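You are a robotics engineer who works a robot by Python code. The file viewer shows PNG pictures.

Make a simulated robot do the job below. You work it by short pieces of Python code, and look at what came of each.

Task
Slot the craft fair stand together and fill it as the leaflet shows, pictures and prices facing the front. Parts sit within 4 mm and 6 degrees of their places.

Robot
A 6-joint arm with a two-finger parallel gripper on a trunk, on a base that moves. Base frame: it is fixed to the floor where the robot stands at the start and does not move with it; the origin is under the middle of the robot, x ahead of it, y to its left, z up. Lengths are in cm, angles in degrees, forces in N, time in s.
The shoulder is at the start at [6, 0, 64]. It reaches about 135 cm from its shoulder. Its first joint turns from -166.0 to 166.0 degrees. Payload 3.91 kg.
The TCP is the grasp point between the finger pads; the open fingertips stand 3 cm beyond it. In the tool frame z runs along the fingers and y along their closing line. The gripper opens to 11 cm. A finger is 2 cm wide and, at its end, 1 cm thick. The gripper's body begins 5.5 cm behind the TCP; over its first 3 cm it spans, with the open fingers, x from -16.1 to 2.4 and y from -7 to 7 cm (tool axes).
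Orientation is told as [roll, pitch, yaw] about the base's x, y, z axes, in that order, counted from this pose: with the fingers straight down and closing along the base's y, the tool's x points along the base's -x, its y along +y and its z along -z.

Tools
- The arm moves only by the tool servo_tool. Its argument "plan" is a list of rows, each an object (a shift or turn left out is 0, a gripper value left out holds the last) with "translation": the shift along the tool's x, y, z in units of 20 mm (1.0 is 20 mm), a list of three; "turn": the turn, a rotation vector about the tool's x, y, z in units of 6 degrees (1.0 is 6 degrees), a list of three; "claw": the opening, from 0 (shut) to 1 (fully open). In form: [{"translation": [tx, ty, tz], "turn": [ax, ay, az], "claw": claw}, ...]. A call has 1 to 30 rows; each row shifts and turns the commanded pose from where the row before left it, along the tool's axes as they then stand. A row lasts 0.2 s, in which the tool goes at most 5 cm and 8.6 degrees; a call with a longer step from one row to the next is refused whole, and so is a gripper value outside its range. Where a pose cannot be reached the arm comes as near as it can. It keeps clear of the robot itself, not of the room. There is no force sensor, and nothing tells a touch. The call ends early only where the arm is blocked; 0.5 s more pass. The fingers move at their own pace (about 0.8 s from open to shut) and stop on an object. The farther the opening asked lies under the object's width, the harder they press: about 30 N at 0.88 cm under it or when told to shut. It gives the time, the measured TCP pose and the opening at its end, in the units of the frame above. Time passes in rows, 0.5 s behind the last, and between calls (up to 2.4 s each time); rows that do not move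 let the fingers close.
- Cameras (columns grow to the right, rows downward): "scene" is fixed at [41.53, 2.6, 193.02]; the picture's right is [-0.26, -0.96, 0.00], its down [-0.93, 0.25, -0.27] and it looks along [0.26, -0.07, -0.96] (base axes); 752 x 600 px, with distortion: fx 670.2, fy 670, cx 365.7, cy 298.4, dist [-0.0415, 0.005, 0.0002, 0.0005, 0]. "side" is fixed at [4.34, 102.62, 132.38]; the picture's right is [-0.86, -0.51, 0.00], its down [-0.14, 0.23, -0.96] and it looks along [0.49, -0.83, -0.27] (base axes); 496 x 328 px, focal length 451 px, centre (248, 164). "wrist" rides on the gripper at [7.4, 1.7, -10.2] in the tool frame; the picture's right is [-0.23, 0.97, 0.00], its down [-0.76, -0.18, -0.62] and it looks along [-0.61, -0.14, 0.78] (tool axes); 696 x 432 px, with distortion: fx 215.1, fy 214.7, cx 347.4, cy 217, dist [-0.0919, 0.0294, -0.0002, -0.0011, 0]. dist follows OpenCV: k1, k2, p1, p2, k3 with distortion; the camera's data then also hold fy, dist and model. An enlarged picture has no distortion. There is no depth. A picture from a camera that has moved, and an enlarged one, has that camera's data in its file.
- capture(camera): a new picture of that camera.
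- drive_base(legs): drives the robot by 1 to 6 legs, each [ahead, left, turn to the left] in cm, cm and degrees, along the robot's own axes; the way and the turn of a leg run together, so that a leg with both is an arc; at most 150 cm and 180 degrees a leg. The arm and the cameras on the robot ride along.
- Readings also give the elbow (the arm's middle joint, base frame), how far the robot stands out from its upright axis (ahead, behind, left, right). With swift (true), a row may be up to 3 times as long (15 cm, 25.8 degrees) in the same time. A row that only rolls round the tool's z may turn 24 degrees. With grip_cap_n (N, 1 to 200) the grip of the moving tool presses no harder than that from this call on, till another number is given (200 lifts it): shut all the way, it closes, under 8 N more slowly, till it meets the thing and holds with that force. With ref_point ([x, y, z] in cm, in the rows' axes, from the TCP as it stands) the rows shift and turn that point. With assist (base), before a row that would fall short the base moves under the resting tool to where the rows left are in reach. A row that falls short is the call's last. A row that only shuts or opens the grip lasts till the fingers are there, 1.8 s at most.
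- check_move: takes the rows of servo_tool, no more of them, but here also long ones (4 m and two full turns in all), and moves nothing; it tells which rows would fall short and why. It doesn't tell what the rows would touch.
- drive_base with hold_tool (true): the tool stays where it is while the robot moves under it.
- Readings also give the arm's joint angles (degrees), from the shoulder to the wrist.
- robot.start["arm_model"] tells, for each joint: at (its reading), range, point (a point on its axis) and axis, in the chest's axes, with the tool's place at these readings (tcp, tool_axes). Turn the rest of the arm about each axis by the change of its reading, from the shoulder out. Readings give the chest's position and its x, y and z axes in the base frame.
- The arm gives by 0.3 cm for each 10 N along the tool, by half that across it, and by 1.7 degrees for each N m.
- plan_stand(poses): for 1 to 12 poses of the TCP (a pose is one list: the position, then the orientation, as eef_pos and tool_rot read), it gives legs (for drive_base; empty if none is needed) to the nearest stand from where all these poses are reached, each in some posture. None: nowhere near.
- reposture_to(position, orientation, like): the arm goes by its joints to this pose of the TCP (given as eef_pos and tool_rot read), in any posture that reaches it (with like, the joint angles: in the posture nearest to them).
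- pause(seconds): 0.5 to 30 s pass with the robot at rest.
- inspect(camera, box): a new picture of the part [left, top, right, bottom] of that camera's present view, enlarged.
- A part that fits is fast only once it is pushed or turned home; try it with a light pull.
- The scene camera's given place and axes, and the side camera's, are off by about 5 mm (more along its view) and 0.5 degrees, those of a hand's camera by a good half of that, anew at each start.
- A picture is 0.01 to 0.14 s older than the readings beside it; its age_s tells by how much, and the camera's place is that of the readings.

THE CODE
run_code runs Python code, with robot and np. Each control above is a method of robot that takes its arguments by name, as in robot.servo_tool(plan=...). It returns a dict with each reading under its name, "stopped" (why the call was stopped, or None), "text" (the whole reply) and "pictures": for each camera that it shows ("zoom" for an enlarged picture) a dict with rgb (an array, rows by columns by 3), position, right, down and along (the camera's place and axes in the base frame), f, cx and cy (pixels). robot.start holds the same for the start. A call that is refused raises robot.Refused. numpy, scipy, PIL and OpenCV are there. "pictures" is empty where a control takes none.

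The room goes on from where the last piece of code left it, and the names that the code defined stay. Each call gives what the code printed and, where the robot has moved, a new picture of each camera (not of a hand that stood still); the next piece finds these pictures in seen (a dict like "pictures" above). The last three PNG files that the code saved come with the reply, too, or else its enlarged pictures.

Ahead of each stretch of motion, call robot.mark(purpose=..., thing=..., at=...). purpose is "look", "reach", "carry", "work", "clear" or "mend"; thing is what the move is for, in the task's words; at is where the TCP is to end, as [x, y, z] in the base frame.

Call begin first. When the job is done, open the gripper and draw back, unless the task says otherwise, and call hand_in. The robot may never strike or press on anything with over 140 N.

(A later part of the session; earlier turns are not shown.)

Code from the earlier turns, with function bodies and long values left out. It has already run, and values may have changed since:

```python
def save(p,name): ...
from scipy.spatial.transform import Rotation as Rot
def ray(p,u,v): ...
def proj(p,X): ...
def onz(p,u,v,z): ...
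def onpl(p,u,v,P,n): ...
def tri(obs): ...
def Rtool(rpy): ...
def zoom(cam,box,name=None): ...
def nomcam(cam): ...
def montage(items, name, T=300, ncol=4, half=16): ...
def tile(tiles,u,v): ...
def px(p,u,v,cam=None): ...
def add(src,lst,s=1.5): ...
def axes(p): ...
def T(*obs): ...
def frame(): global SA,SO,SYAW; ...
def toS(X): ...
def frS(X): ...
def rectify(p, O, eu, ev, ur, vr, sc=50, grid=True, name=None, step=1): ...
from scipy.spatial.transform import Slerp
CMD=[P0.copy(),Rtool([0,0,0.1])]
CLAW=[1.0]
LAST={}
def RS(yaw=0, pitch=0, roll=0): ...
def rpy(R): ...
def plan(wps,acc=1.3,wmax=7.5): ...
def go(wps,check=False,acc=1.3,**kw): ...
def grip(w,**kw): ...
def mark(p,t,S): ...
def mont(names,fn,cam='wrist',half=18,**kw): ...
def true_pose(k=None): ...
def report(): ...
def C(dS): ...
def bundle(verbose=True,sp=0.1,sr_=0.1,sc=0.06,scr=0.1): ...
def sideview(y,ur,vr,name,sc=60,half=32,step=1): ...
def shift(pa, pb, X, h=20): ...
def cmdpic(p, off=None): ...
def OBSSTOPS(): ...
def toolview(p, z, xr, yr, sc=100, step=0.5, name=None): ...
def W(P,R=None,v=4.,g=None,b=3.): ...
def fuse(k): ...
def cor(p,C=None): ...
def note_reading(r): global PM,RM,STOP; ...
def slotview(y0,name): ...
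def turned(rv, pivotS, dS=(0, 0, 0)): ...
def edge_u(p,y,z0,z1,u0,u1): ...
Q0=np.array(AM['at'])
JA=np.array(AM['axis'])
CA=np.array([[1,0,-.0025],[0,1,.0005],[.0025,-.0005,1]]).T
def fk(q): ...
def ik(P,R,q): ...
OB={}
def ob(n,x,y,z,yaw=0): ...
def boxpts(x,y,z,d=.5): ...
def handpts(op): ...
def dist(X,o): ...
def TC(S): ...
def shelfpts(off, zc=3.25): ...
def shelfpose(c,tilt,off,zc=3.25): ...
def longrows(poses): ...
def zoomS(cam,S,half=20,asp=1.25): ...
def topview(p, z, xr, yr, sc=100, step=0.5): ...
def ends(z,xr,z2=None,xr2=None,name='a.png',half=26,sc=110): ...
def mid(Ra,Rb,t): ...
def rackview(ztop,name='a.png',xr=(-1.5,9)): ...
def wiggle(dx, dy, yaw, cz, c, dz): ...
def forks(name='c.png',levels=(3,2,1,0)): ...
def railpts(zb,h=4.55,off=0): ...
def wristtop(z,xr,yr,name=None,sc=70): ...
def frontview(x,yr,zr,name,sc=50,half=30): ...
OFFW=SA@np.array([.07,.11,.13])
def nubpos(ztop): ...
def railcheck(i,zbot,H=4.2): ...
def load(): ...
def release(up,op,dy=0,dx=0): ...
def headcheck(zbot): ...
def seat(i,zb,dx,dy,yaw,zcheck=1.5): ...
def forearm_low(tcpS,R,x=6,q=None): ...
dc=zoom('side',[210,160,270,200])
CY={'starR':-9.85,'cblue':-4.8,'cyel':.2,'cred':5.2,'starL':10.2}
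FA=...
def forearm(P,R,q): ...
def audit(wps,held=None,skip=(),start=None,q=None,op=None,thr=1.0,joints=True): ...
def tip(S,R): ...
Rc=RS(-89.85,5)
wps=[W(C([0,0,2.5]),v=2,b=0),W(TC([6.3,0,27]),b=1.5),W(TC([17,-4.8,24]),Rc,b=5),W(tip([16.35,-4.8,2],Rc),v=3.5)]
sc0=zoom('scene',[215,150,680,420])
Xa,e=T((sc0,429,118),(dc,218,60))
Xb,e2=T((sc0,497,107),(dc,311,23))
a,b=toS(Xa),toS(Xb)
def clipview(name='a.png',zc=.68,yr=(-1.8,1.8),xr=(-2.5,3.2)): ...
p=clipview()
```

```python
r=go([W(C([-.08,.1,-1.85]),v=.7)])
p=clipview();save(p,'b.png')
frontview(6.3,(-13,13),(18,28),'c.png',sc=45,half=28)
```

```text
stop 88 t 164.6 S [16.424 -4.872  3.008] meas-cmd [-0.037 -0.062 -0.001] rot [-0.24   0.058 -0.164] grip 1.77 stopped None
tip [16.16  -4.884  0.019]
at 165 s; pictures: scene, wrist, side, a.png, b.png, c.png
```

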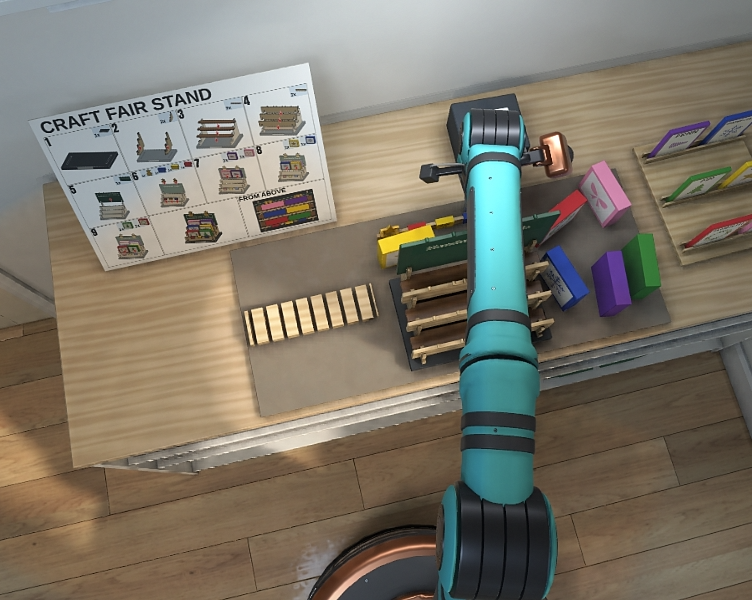

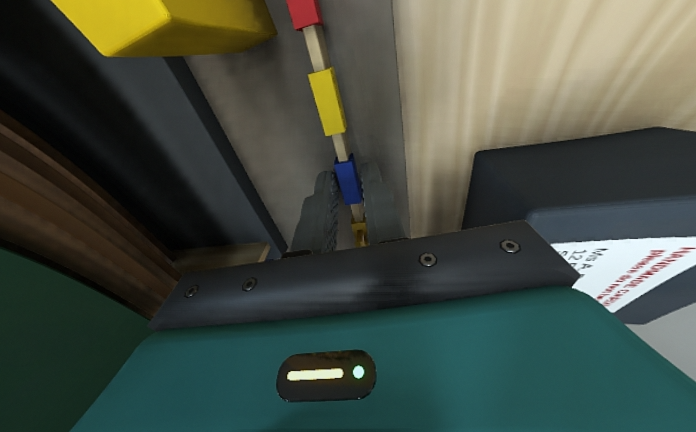

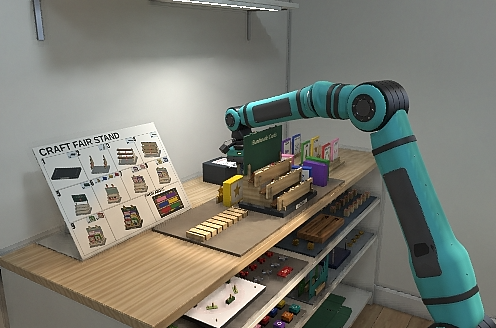

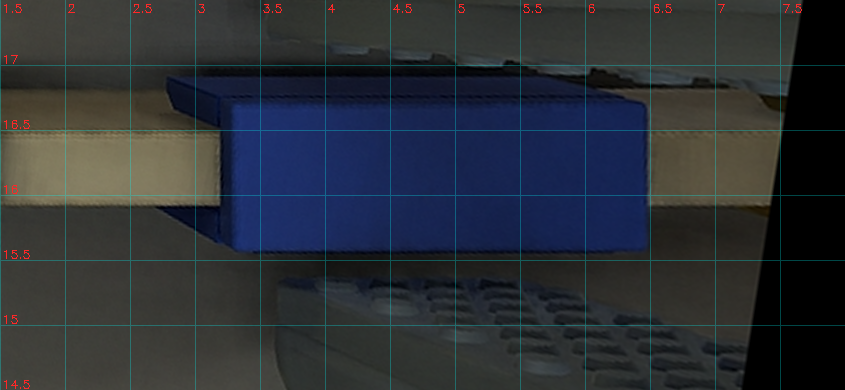

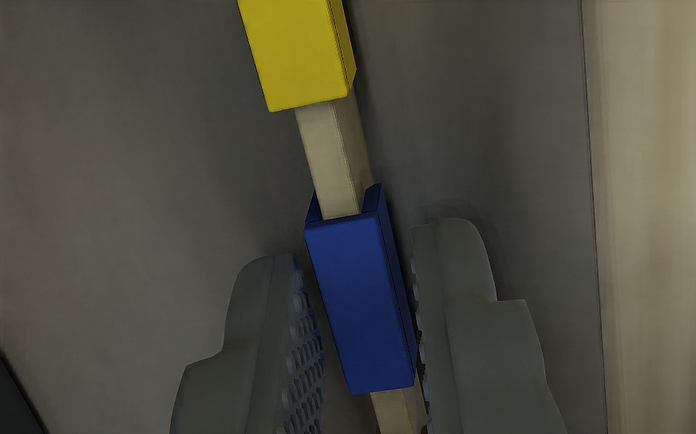

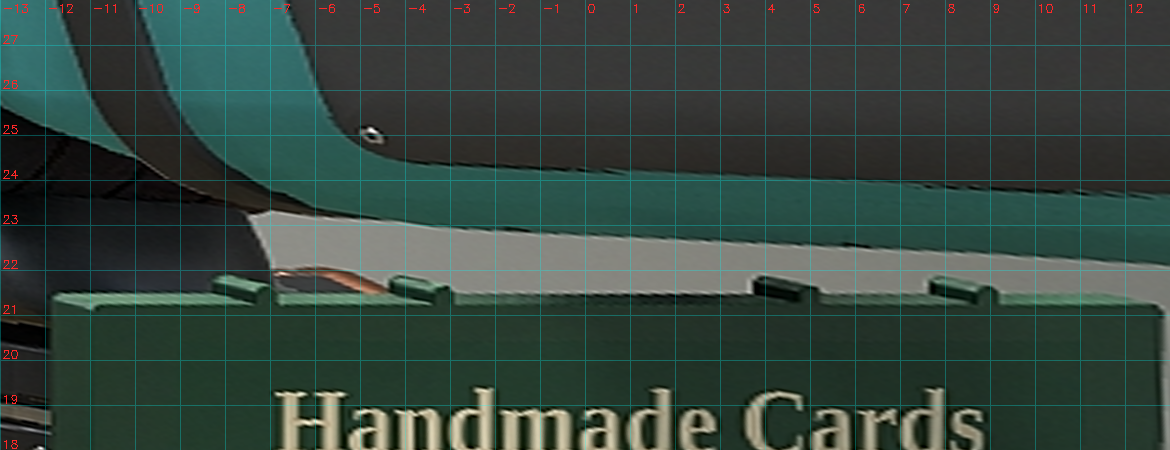

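```python
r=grip(0,grip_cap_n=15)
assert .9<r['grip_width']<1.35
def clippts(top=2.35): return np.vstack([boxpts((-1.6,1.6),(-.58,.58),(top,top+.23),.3),boxpts((-1.6,1.6),(-.58,-.35),(top,top+2.1),.3),boxpts((-1.6,1.6),(.35,.58),(top,top+1.1),.3)])
del OB['cblue']
Rv=RS(-89.85)
mark('carry','blue price clip',[-6,-5.6,7])
def carry_clip(y,yp):
    return [W(C([0,0,2.2]),v=.9,b=0),W(TC([15,yp,29]),Rv,b=4),W(TC([-3,y,29]),b=5),W(TC([-6.05,y,14]),b=2),W(TC([-6.1,y,9.6]),v=2)]
wps=carry_clip(-5.6,-4.8)
audit(wps,held=(clippts(),1.16),skip=('bar','mat'))
```

```text
stop 89 t 165.5 S [16.419 -4.869  3.087] meas-cmd [-0.043 -0.059  0.079] rot [-0.102  0.21  -0.198] grip 1.12 stopped None
21 rows; near: [('held/rail0', 0.38, 21.0), ('forearm/hnub1', 0.57, 0.0), ('forearm/header', 0.93, 0.0)]
  q end [ 28.   1.   0. 105.   0.  74.  64.] min [20.  1.  0. 61. -1. 74. 64.] max [ 28.  24.   0. 105.   0.  99.  73.] maxstep [1. 4. 0. 6. 0. 4. 1.]
at 166 s; pictures: scene, wrist, side
```

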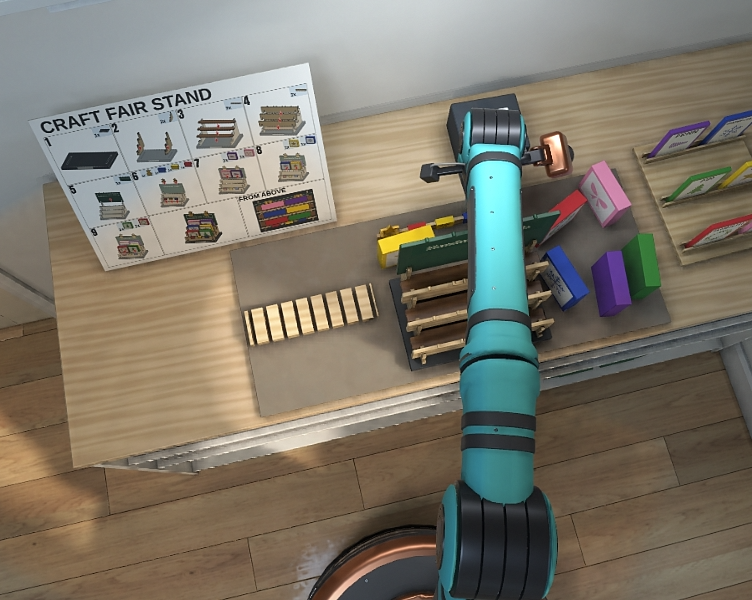

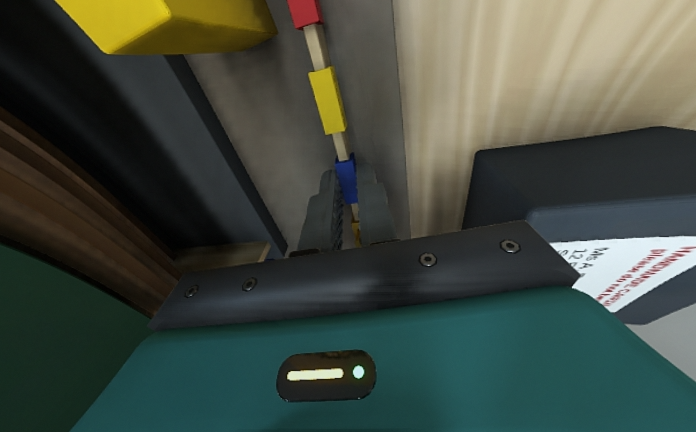

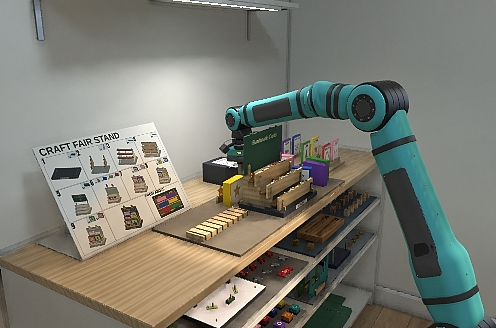

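```python
import inspect as _i
r=go(wps);print(r['stopped'],r['text'][:600]);print(toS(PM),load())
p=clipview('a.png',zc=toS(PM)[2]-2.45)
frontview(-6.03,(-10,-1),(1,10),'b.png',sc=70,half=25)
```

```text
stop 90 t 170.2 S [-6.063 -5.779  9.621] meas-cmd [ 0.107 -0.069  0.151] rot [-0.203  0.069 -0.189] grip 1.12 stopped None
None time_s: 170.2
eef_pos: [59.0, -27.73, 92.28]
tool_rot: [-0.1, -0.2, -92.0]
grip_width: 1.12
joint angles: [27.6, 0.9, 0.0, 104.7, -0.1, 74.3, 64.4]
elbow: [10.95, -2.7, 123.2]
joints allow a turn about the tool's z of: [100.0, -230.0]
robot x, y, heading: [-0.11, -0.24, -0.1]
stands out: [65.4, 30.5, 30.5, 44.2]
chest position: [6.23, 0.01, 63.94]
chest axes: [[1.0, 0.0, -0.0028], [0.0, 1.0, 0.001], [0.0028, -0.001, 1.0]]
[-6.063 -5.779  9.621] (np.float64(0.020900030218825805), array([-0.203,  0.069, -0.189]))
tip [-6.066 -5.79   6.621]
at 170 s; pictures: scene, wrist, side, a.png, b.png
```

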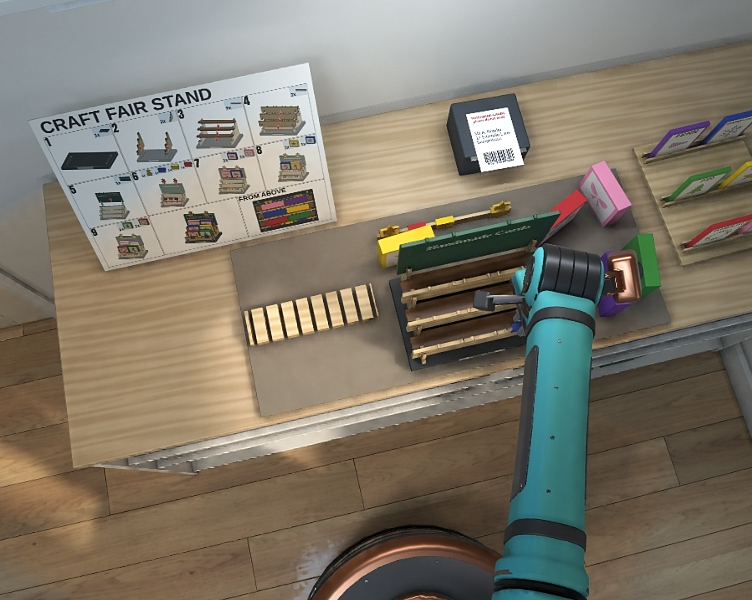

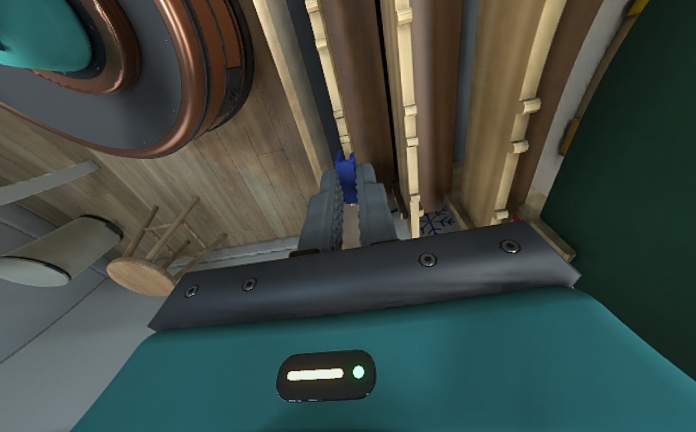

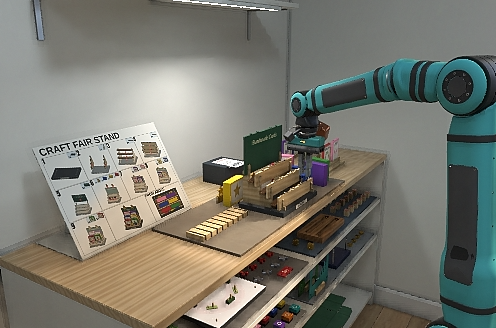

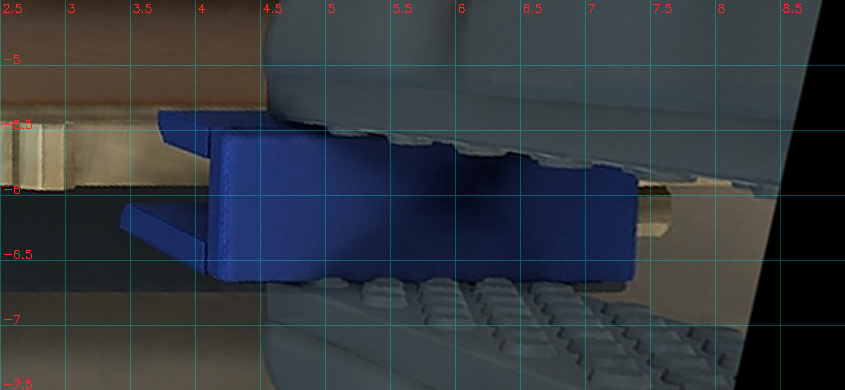

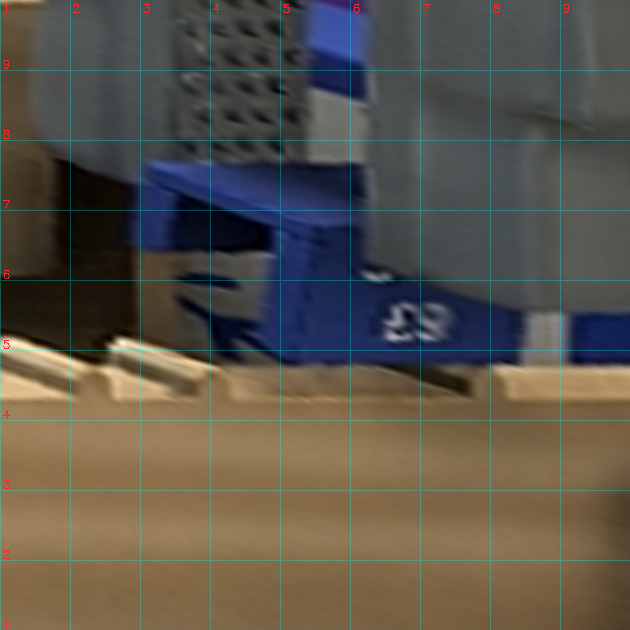

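```python
a=wristtop(4.43,(-7.5,-4.5),(-9,4),'a.png',sc=100)
a=wristtop(4.78,(-7.5,-4.5),(-9,4),'b.png',sc=100)
p=zoom('wrist',[310,115,380,215]);save(p['rgb'],'c.png')
```

```text
at 170 s; pictures: a.png, b.png, c.png
```

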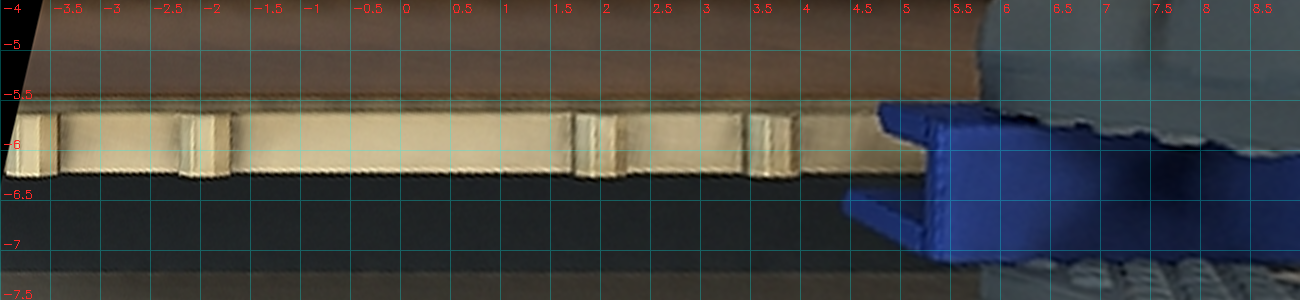

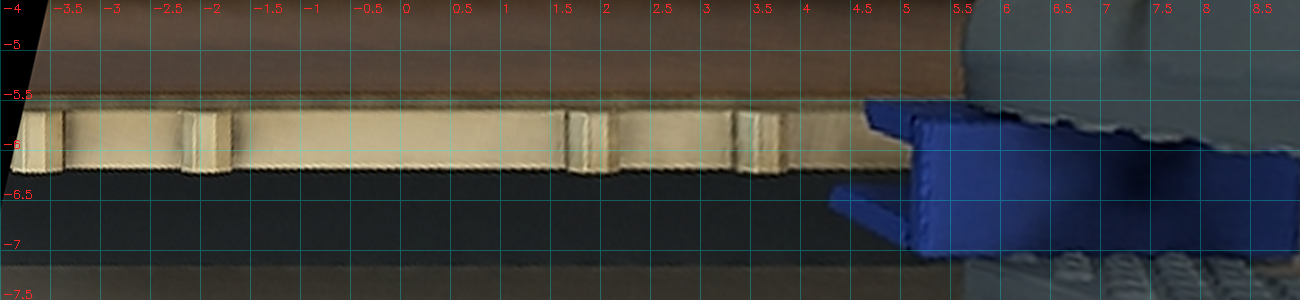

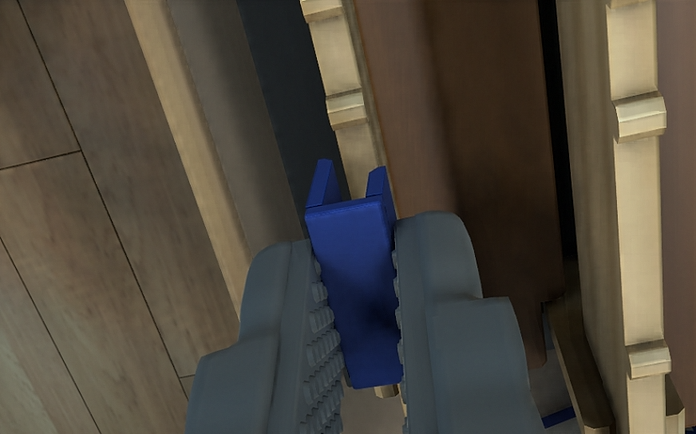

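```python
mark('carry','blue price clip',[-5.92,-5.7,6.9])
r=go([W(C([.05,.08,-1.0]),v=.8,b=.3),W(C([.15,.08,-1.55]),v=.5)])
zc=toS(PM)[2]-2.27
p=clipview('a.png',zc=zc)
a=wristtop(4.43,(-7.5,-4.5),(-9,0),'b.png',sc=120)
frontview(-5.9,(-10,-1),(1,9),'c.png',sc=80,half=20)
```

```text
stop 91 t 171.1 S [-5.994 -5.684  8.055] meas-cmd [ 0.026 -0.054  0.135] rot [-0.172  0.159 -0.185] grip 1.12 stopped None
tip [-6.002 -5.693  5.055]
at 171 s; pictures: scene, wrist, side, a.png, b.png, c.png
```

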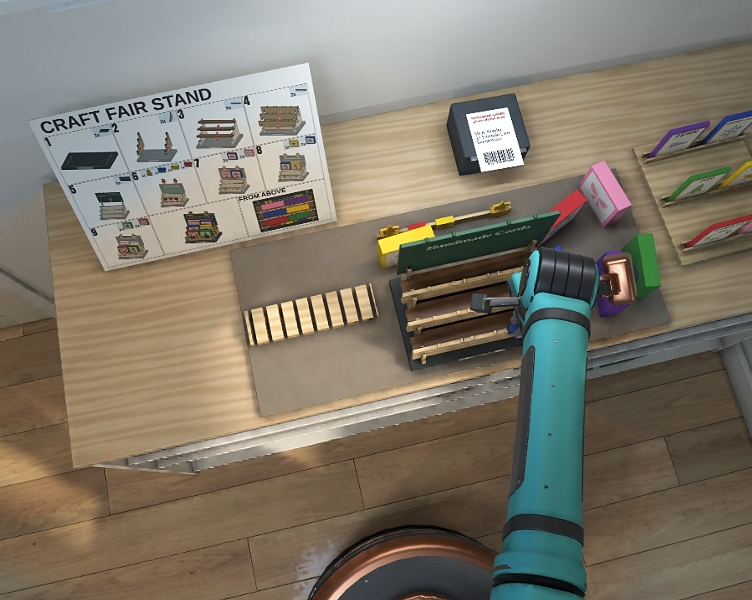

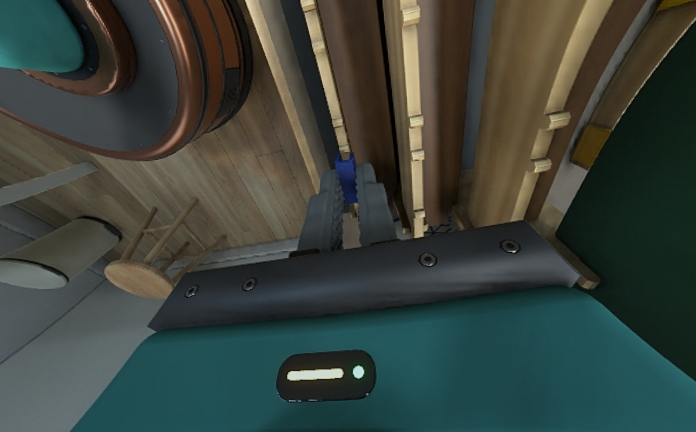

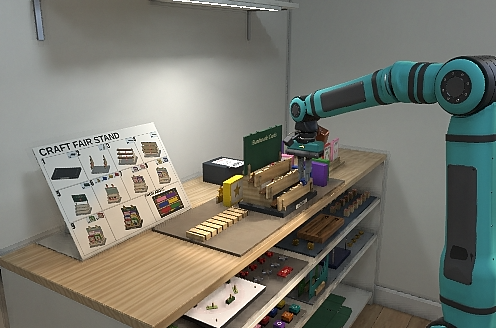

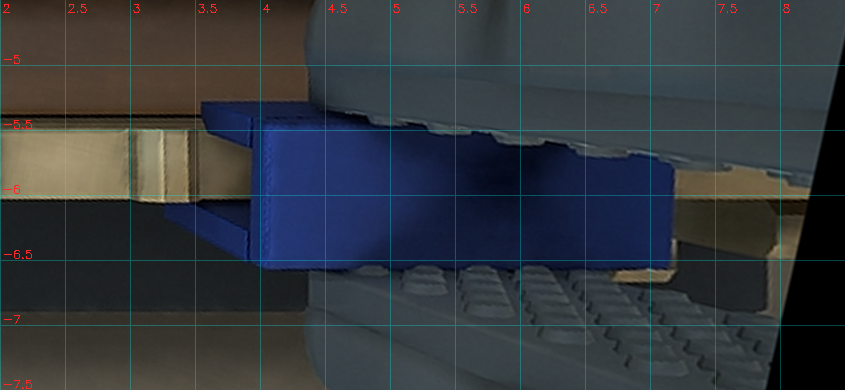

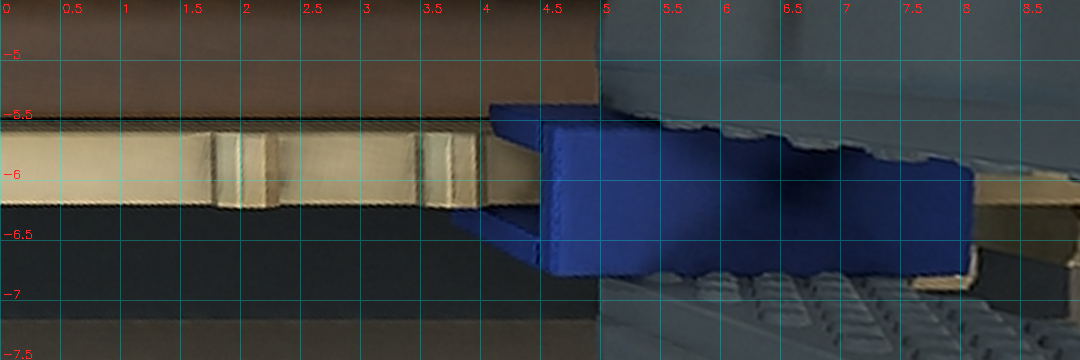

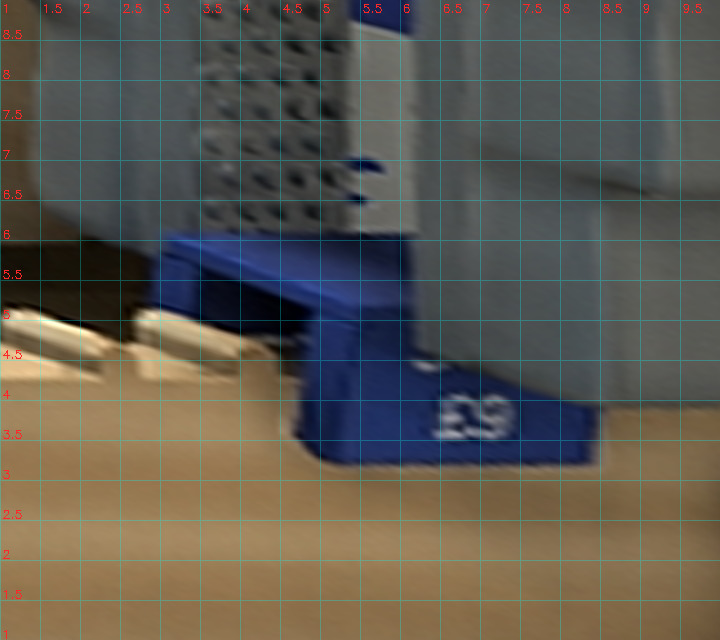

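```python
mark('work','blue price clip',[-5.92,-5.7,6.9])
r=go([W(C([.08,-.03,-.3]),v=.4,b=.1),W(C([.08,-.03,-1.3]),v=.4)]);print(load())
zc=4.68
p=clipview('a.png',zc=zc)
frontview(-5.9,(-10,-1),(1,9),'c.png',sc=80,half=20)
```

```text
stop 92 t 172.1 S [-5.985 -5.749  7.134] meas-cmd [-0.045 -0.089  0.514] rot [-0.239  0.103 -0.236] grip 1.12 stopped None
(np.float64(0.3837624185436539), array([-0.239,  0.103, -0.236]))
tip [-5.99  -5.762  4.134]
at 172 s; pictures: scene, wrist, side, a.png, c.png
```

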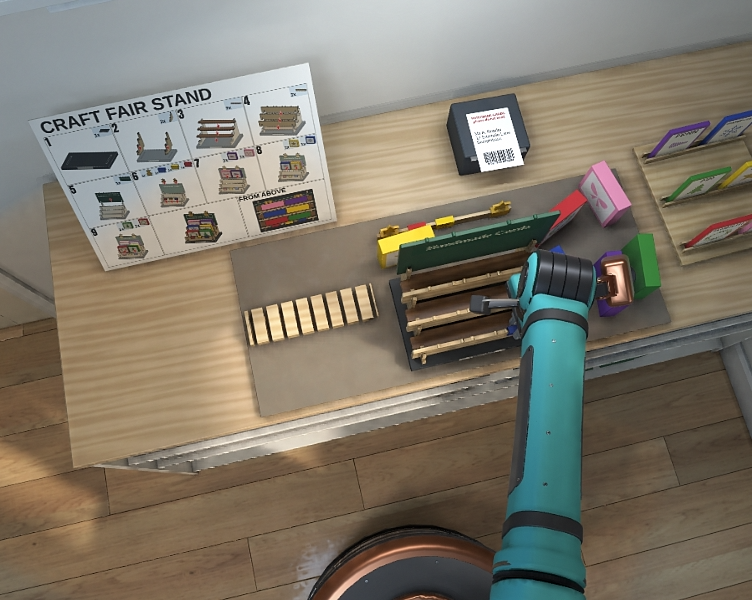

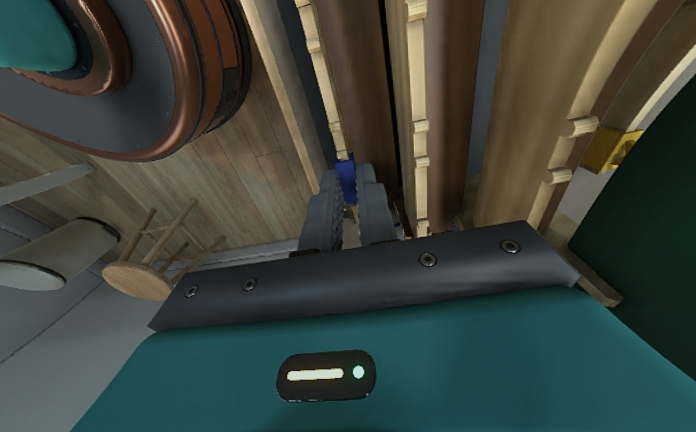

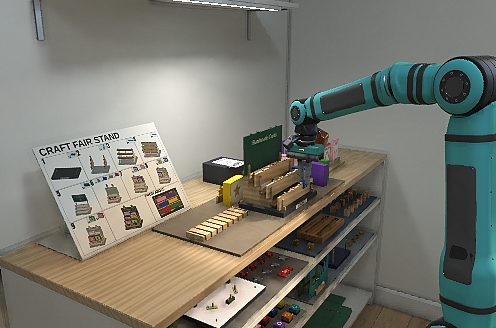

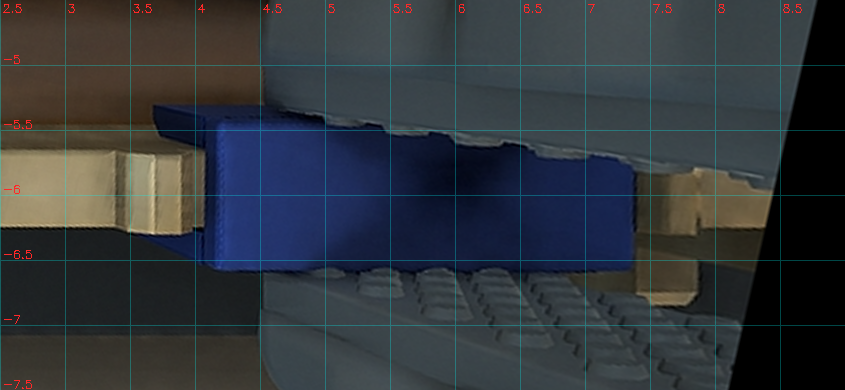

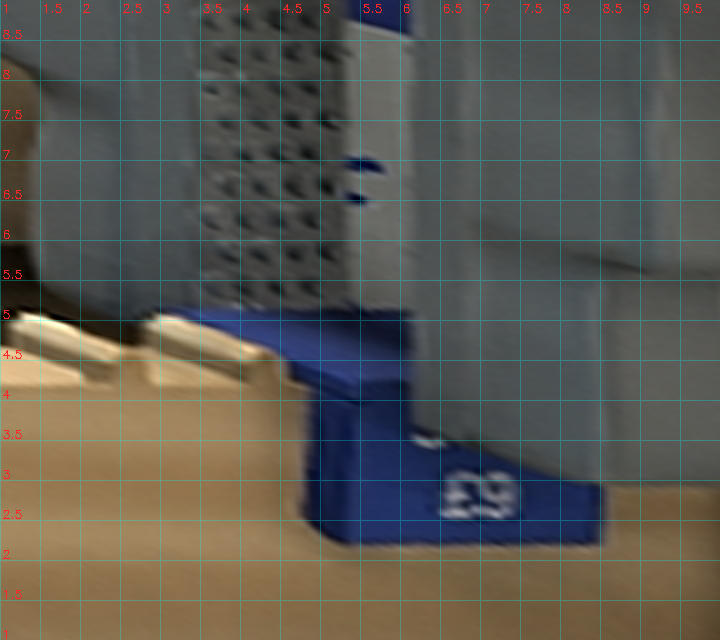

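```python
ob('pblue',(-6.52,-5.35),(-7.25,-4.0),(2.6,4.73))
mark('clear','blue price clip',[-5.95,-5.7,12])
r=release(.35,1.75)
y=CY['cyel']
wps=[W(C([0,0,3]),v=1.5,b=.5),W(TC([-3,-4,29]),b=5),W(TC([15,y,29]),b=4),W(TC([17,y,24]),Rc,b=2),W(tip([16.35,y,2],Rc),v=3)]
_=audit(wps,thr=1.2)
```

```text
stop 93 t 172.7 S [-5.907 -5.607  7.01 ] meas-cmd [0.033 0.053 0.04 ] rot [-0.074  0.223 -0.187] grip 1.7 stopped None
21 rows; near: [('f-/pblue', 0.22, 0.0), ('f+/pblue', 0.35, 0.0), ('f-/rail0', 0.44, 0.0), ('f+/rail0', 0.7, 0.0), ('f+/rail1', 1.14, 0.0)]
  q end [16. 22.  0. 82. -1. 81. 76.] min [16.  1.  0. 61. -1. 72. 64.] max [ 27.  22.   0. 107.   0. 101.  76.] maxstep [2. 4. 0. 6. 1. 4. 2.]
at 173 s; pictures: scene, wrist, side
```

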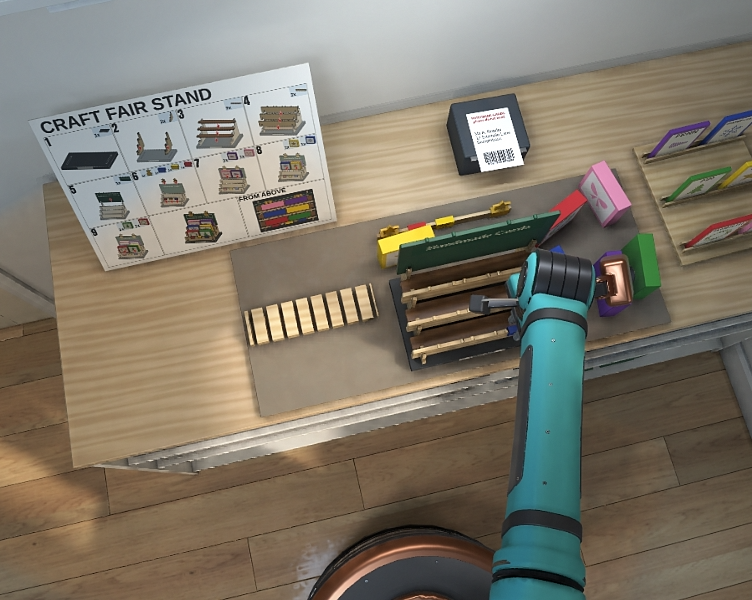

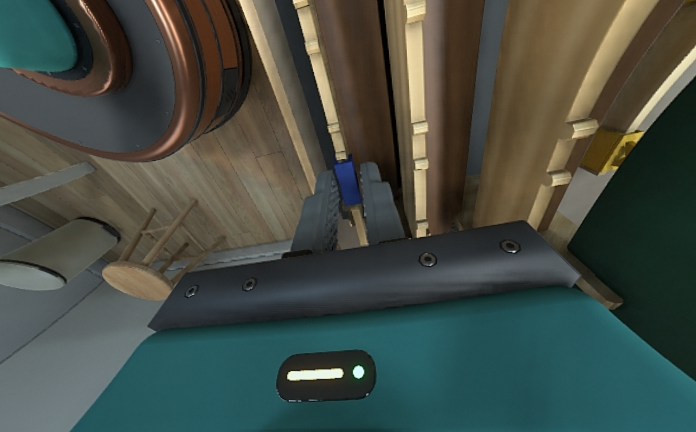

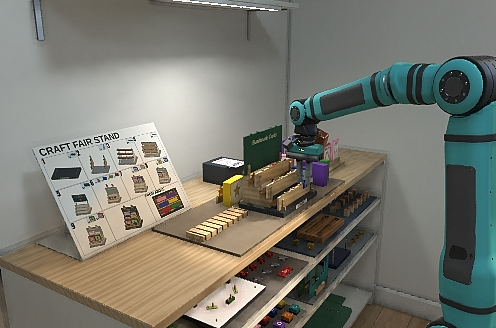

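```python
mark('reach','yellow price clip',[16.45,y,3.0])
r=go(wps)
p=clipview('a.png',zc=.68)
frontview(-5.9,(-10,8),(0,8),'c.png',sc=60,half=25)
```

```text
stop 94 t 177.3 S [16.425  0.038  4.941] meas-cmd [-0.116 -0.052  0.083] rot [-0.163 -0.006 -0.192] grip 1.7 stopped None
tip [16.164  0.03   1.953]
at 177 s; pictures: scene, wrist, side, a.png, c.png
```

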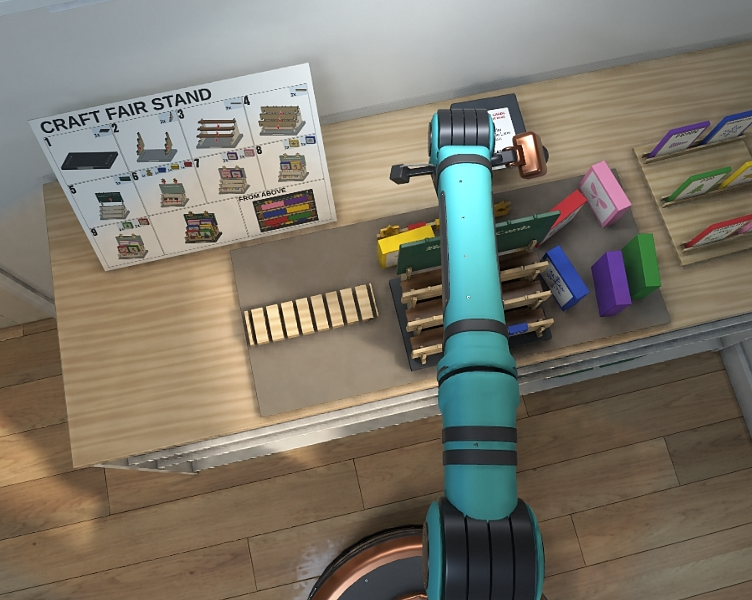

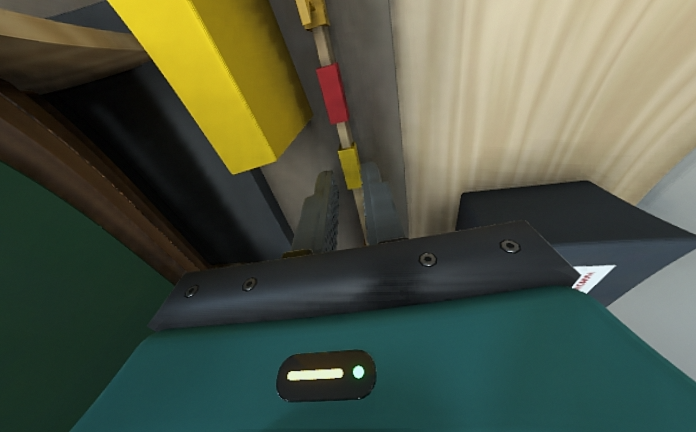

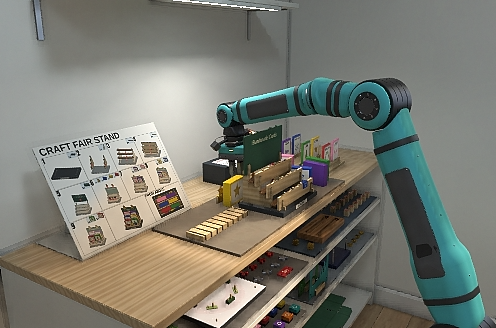

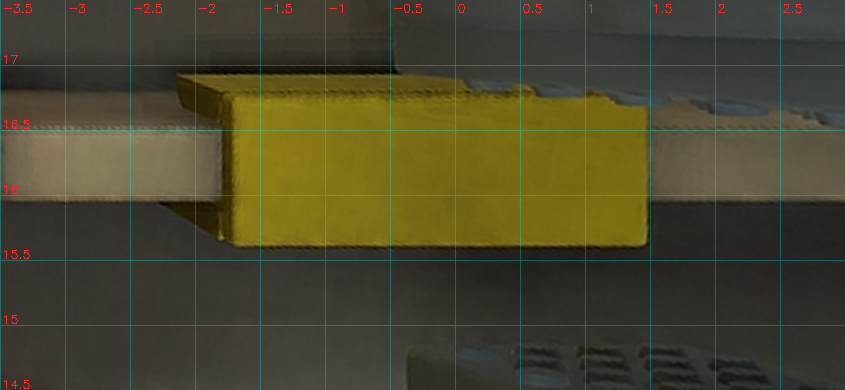

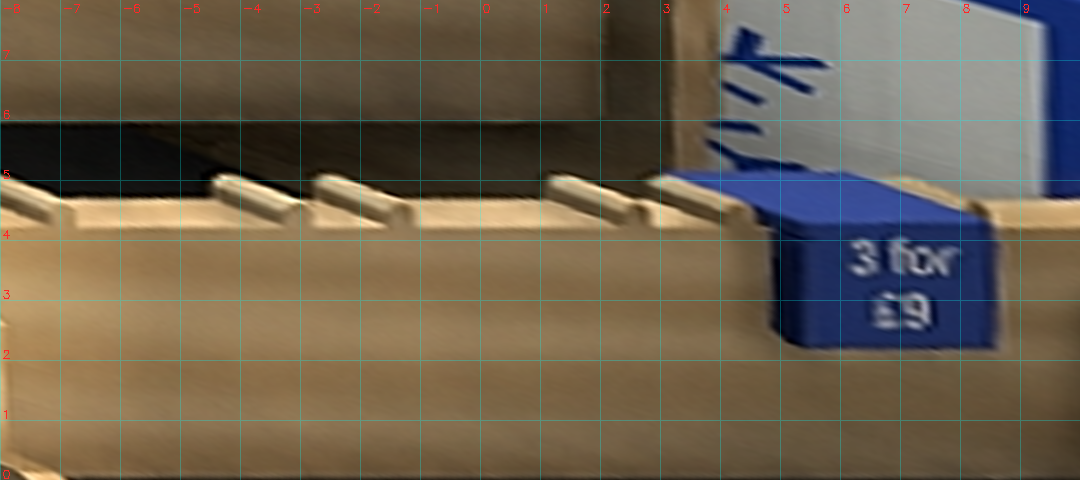

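```python
r=go([W(C([0,.03,-1.93]),v=.9)])
r=grip(0,grip_cap_n=15)
p=clipview('a.png',zc=.68)
del OB['cyel']
def carry_clip(y,yp):
    return [W(C([0,0,2.2]),v=.9,b=0),W(TC([15,yp,29]),Rv,b=4),W(TC([-3,y,29]),b=5),W(TC([-5.95,y,14]),b=2),W(TC([-5.98,y,9.55]),v=2)]
wps=carry_clip(0.0,.2);_=audit(wps,held=(clippts(),1.16),thr=1.0)
```

```text
stop 95 t 178.3 S [16.522  0.079  3.01 ] meas-cmd [-0.02  -0.041  0.081] rot [-0.132  0.011 -0.2  ] grip 1.7 stopped None
stop 96 t 179.1 S [16.568  0.113  3.009] meas-cmd [ 0.026 -0.007  0.081] rot [-0.081  0.359 -0.241] grip 1.13 stopped None
tip [16.288  0.11   0.022]
21 rows; near: [('held/bar', -0.12, 0.0), ('f-/bar', 0.1, 0.0), ('held/rail0', 0.3, 21.0), ('f+/bar', 0.43, 0.3), ('held/mat', 0.44, 0.0), ('forearm/hnub2', 0.82, 0.0), ('forearm/header', 0.99, 0.0)]
  q end [ 22.  -1.   0. 107.   0.  74.  69.] min [16. -1.  0. 64. -1. 74. 69.] max [ 22.  23.   0. 107.   0.  98.  76.] maxstep [1. 4. 0. 6. 0. 4. 1.]
at 179 s; pictures: scene, wrist, side, a.png
```

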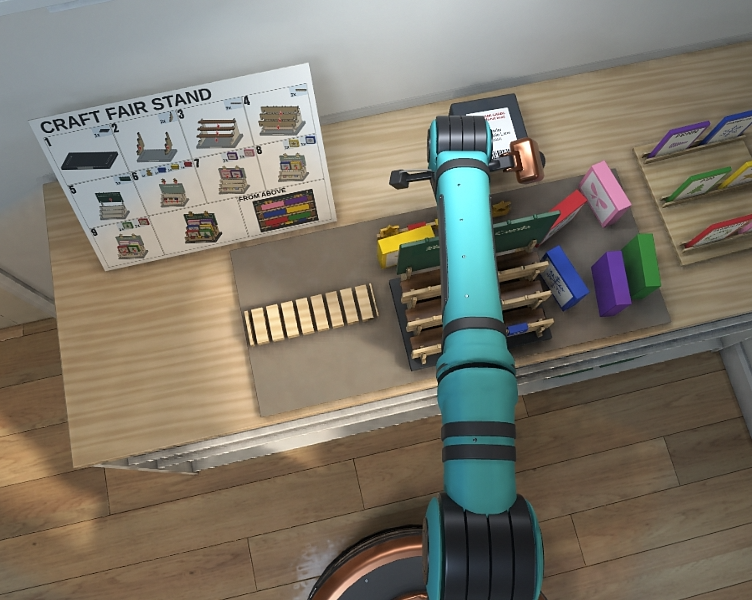

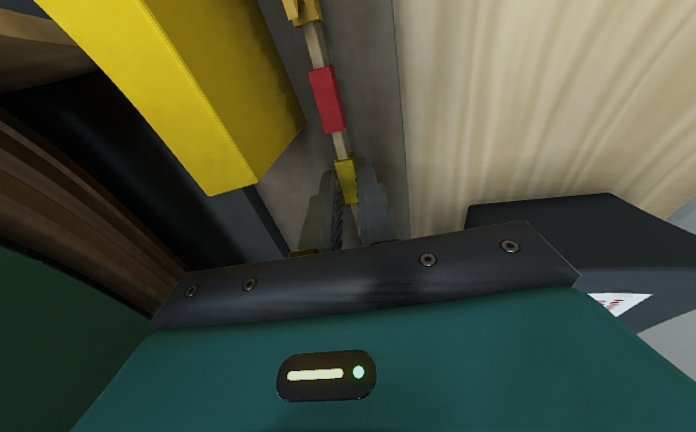

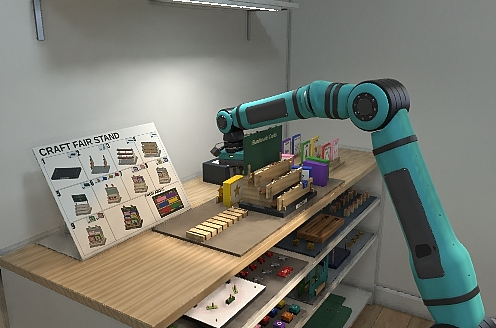

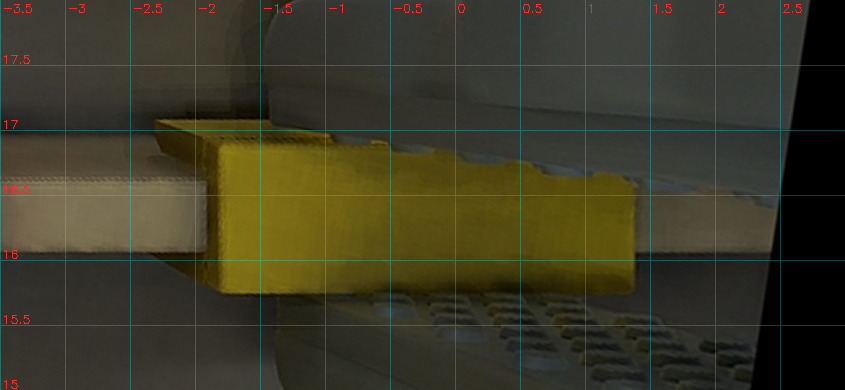

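```python
mark('carry','yellow price clip',[-5.95,-.1,7.1])
r=go(wps)
p=clipview('a.png',zc=toS(PM)[2]-2.3)
a=wristtop(4.43,(-7.5,-4.5),(-3.5,5.5),'b.png',sc=120)
frontview(-5.9,(-4.5,4.5),(1,9),'c.png',sc=80,half=20)
```

```text
stop 97 t 183.7 S [-6.075  0.19   9.719] meas-cmd [-0.025  0.3    0.299] rot [-0.138  0.213 -0.191] grip 1.13 stopped None
tip [-6.086  0.183  6.719]
at 184 s; pictures: scene, wrist, side, a.png, b.png, c.png
```

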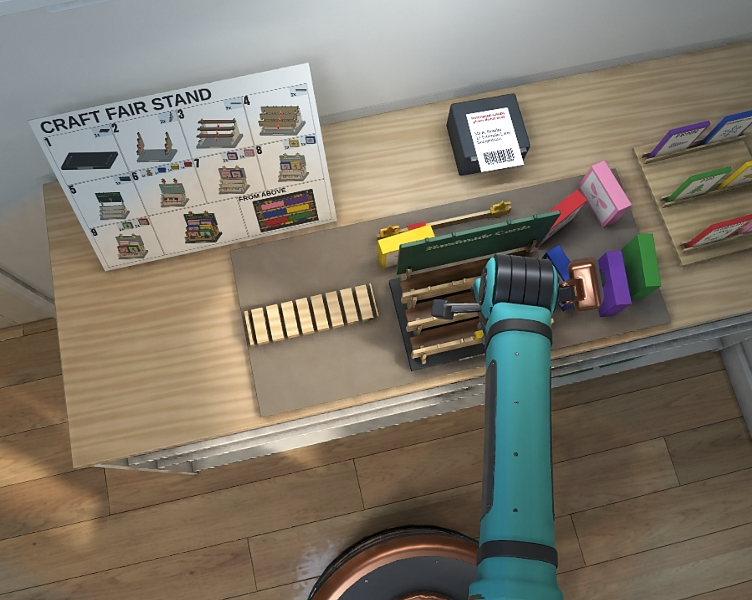

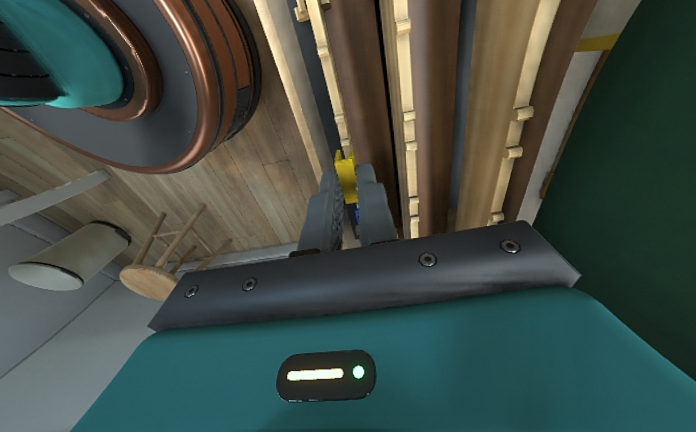

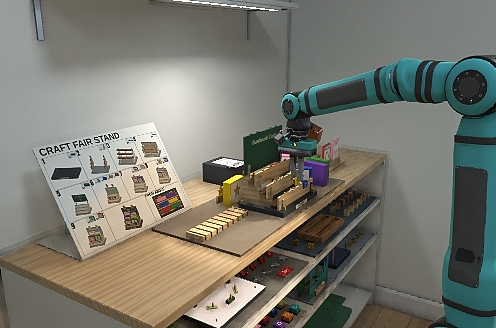

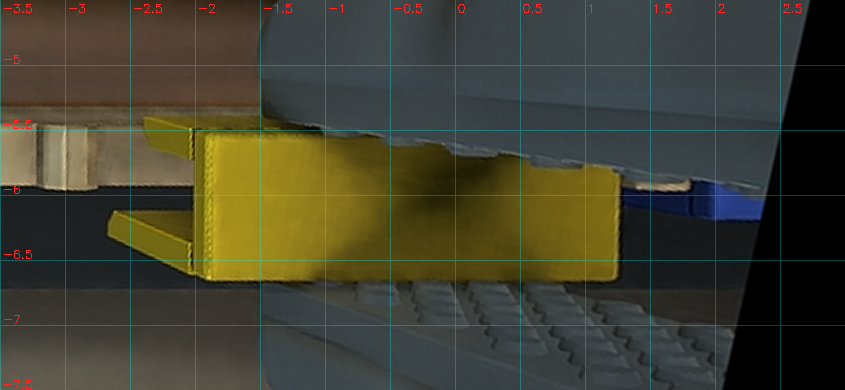

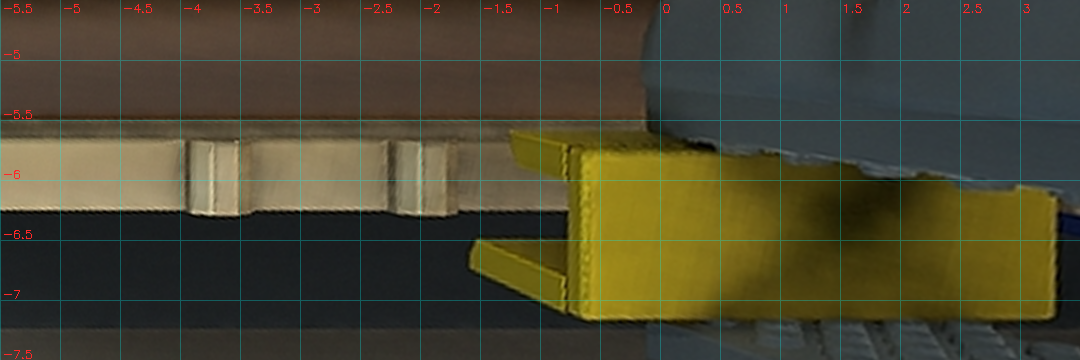

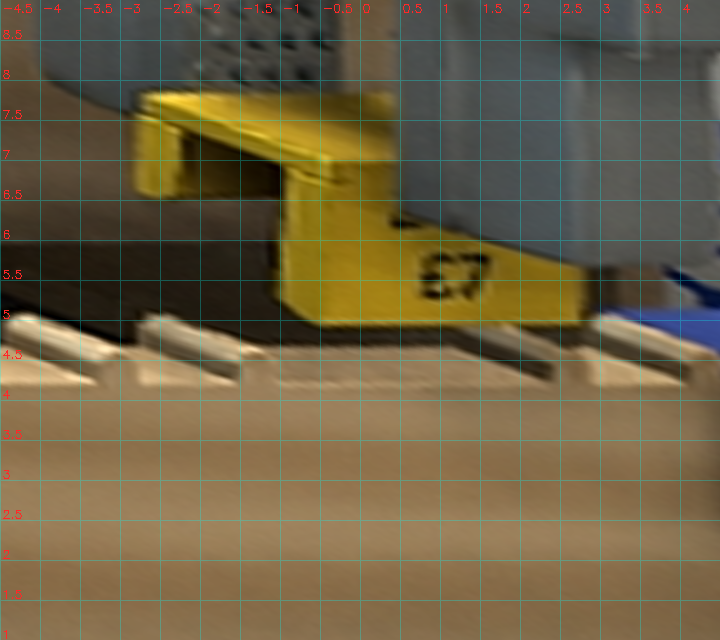

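```python
r=go([W(C([.03,-.15,-1.0]),v=.8,b=.3),W(C([.1,-.15,-1.55]),v=.5)])
p=clipview('a.png',zc=toS(PM)[2]-2.3)
a=wristtop(4.43,(-7.5,-4.5),(-3.5,5.5),'b.png',sc=120)
frontview(-5.9,(-4.5,4.5),(1,9),'c.png',sc=80,half=20)
```

```text
stop 98 t 184.9 S [-5.979 -0.212  8.037] meas-cmd [-0.029  0.048  0.167] rot [-0.199  0.186 -0.202] grip 1.13 stopped None
tip [-5.989 -0.223  5.037]
at 185 s; pictures: scene, wrist, side, a.png, b.png, c.png
```

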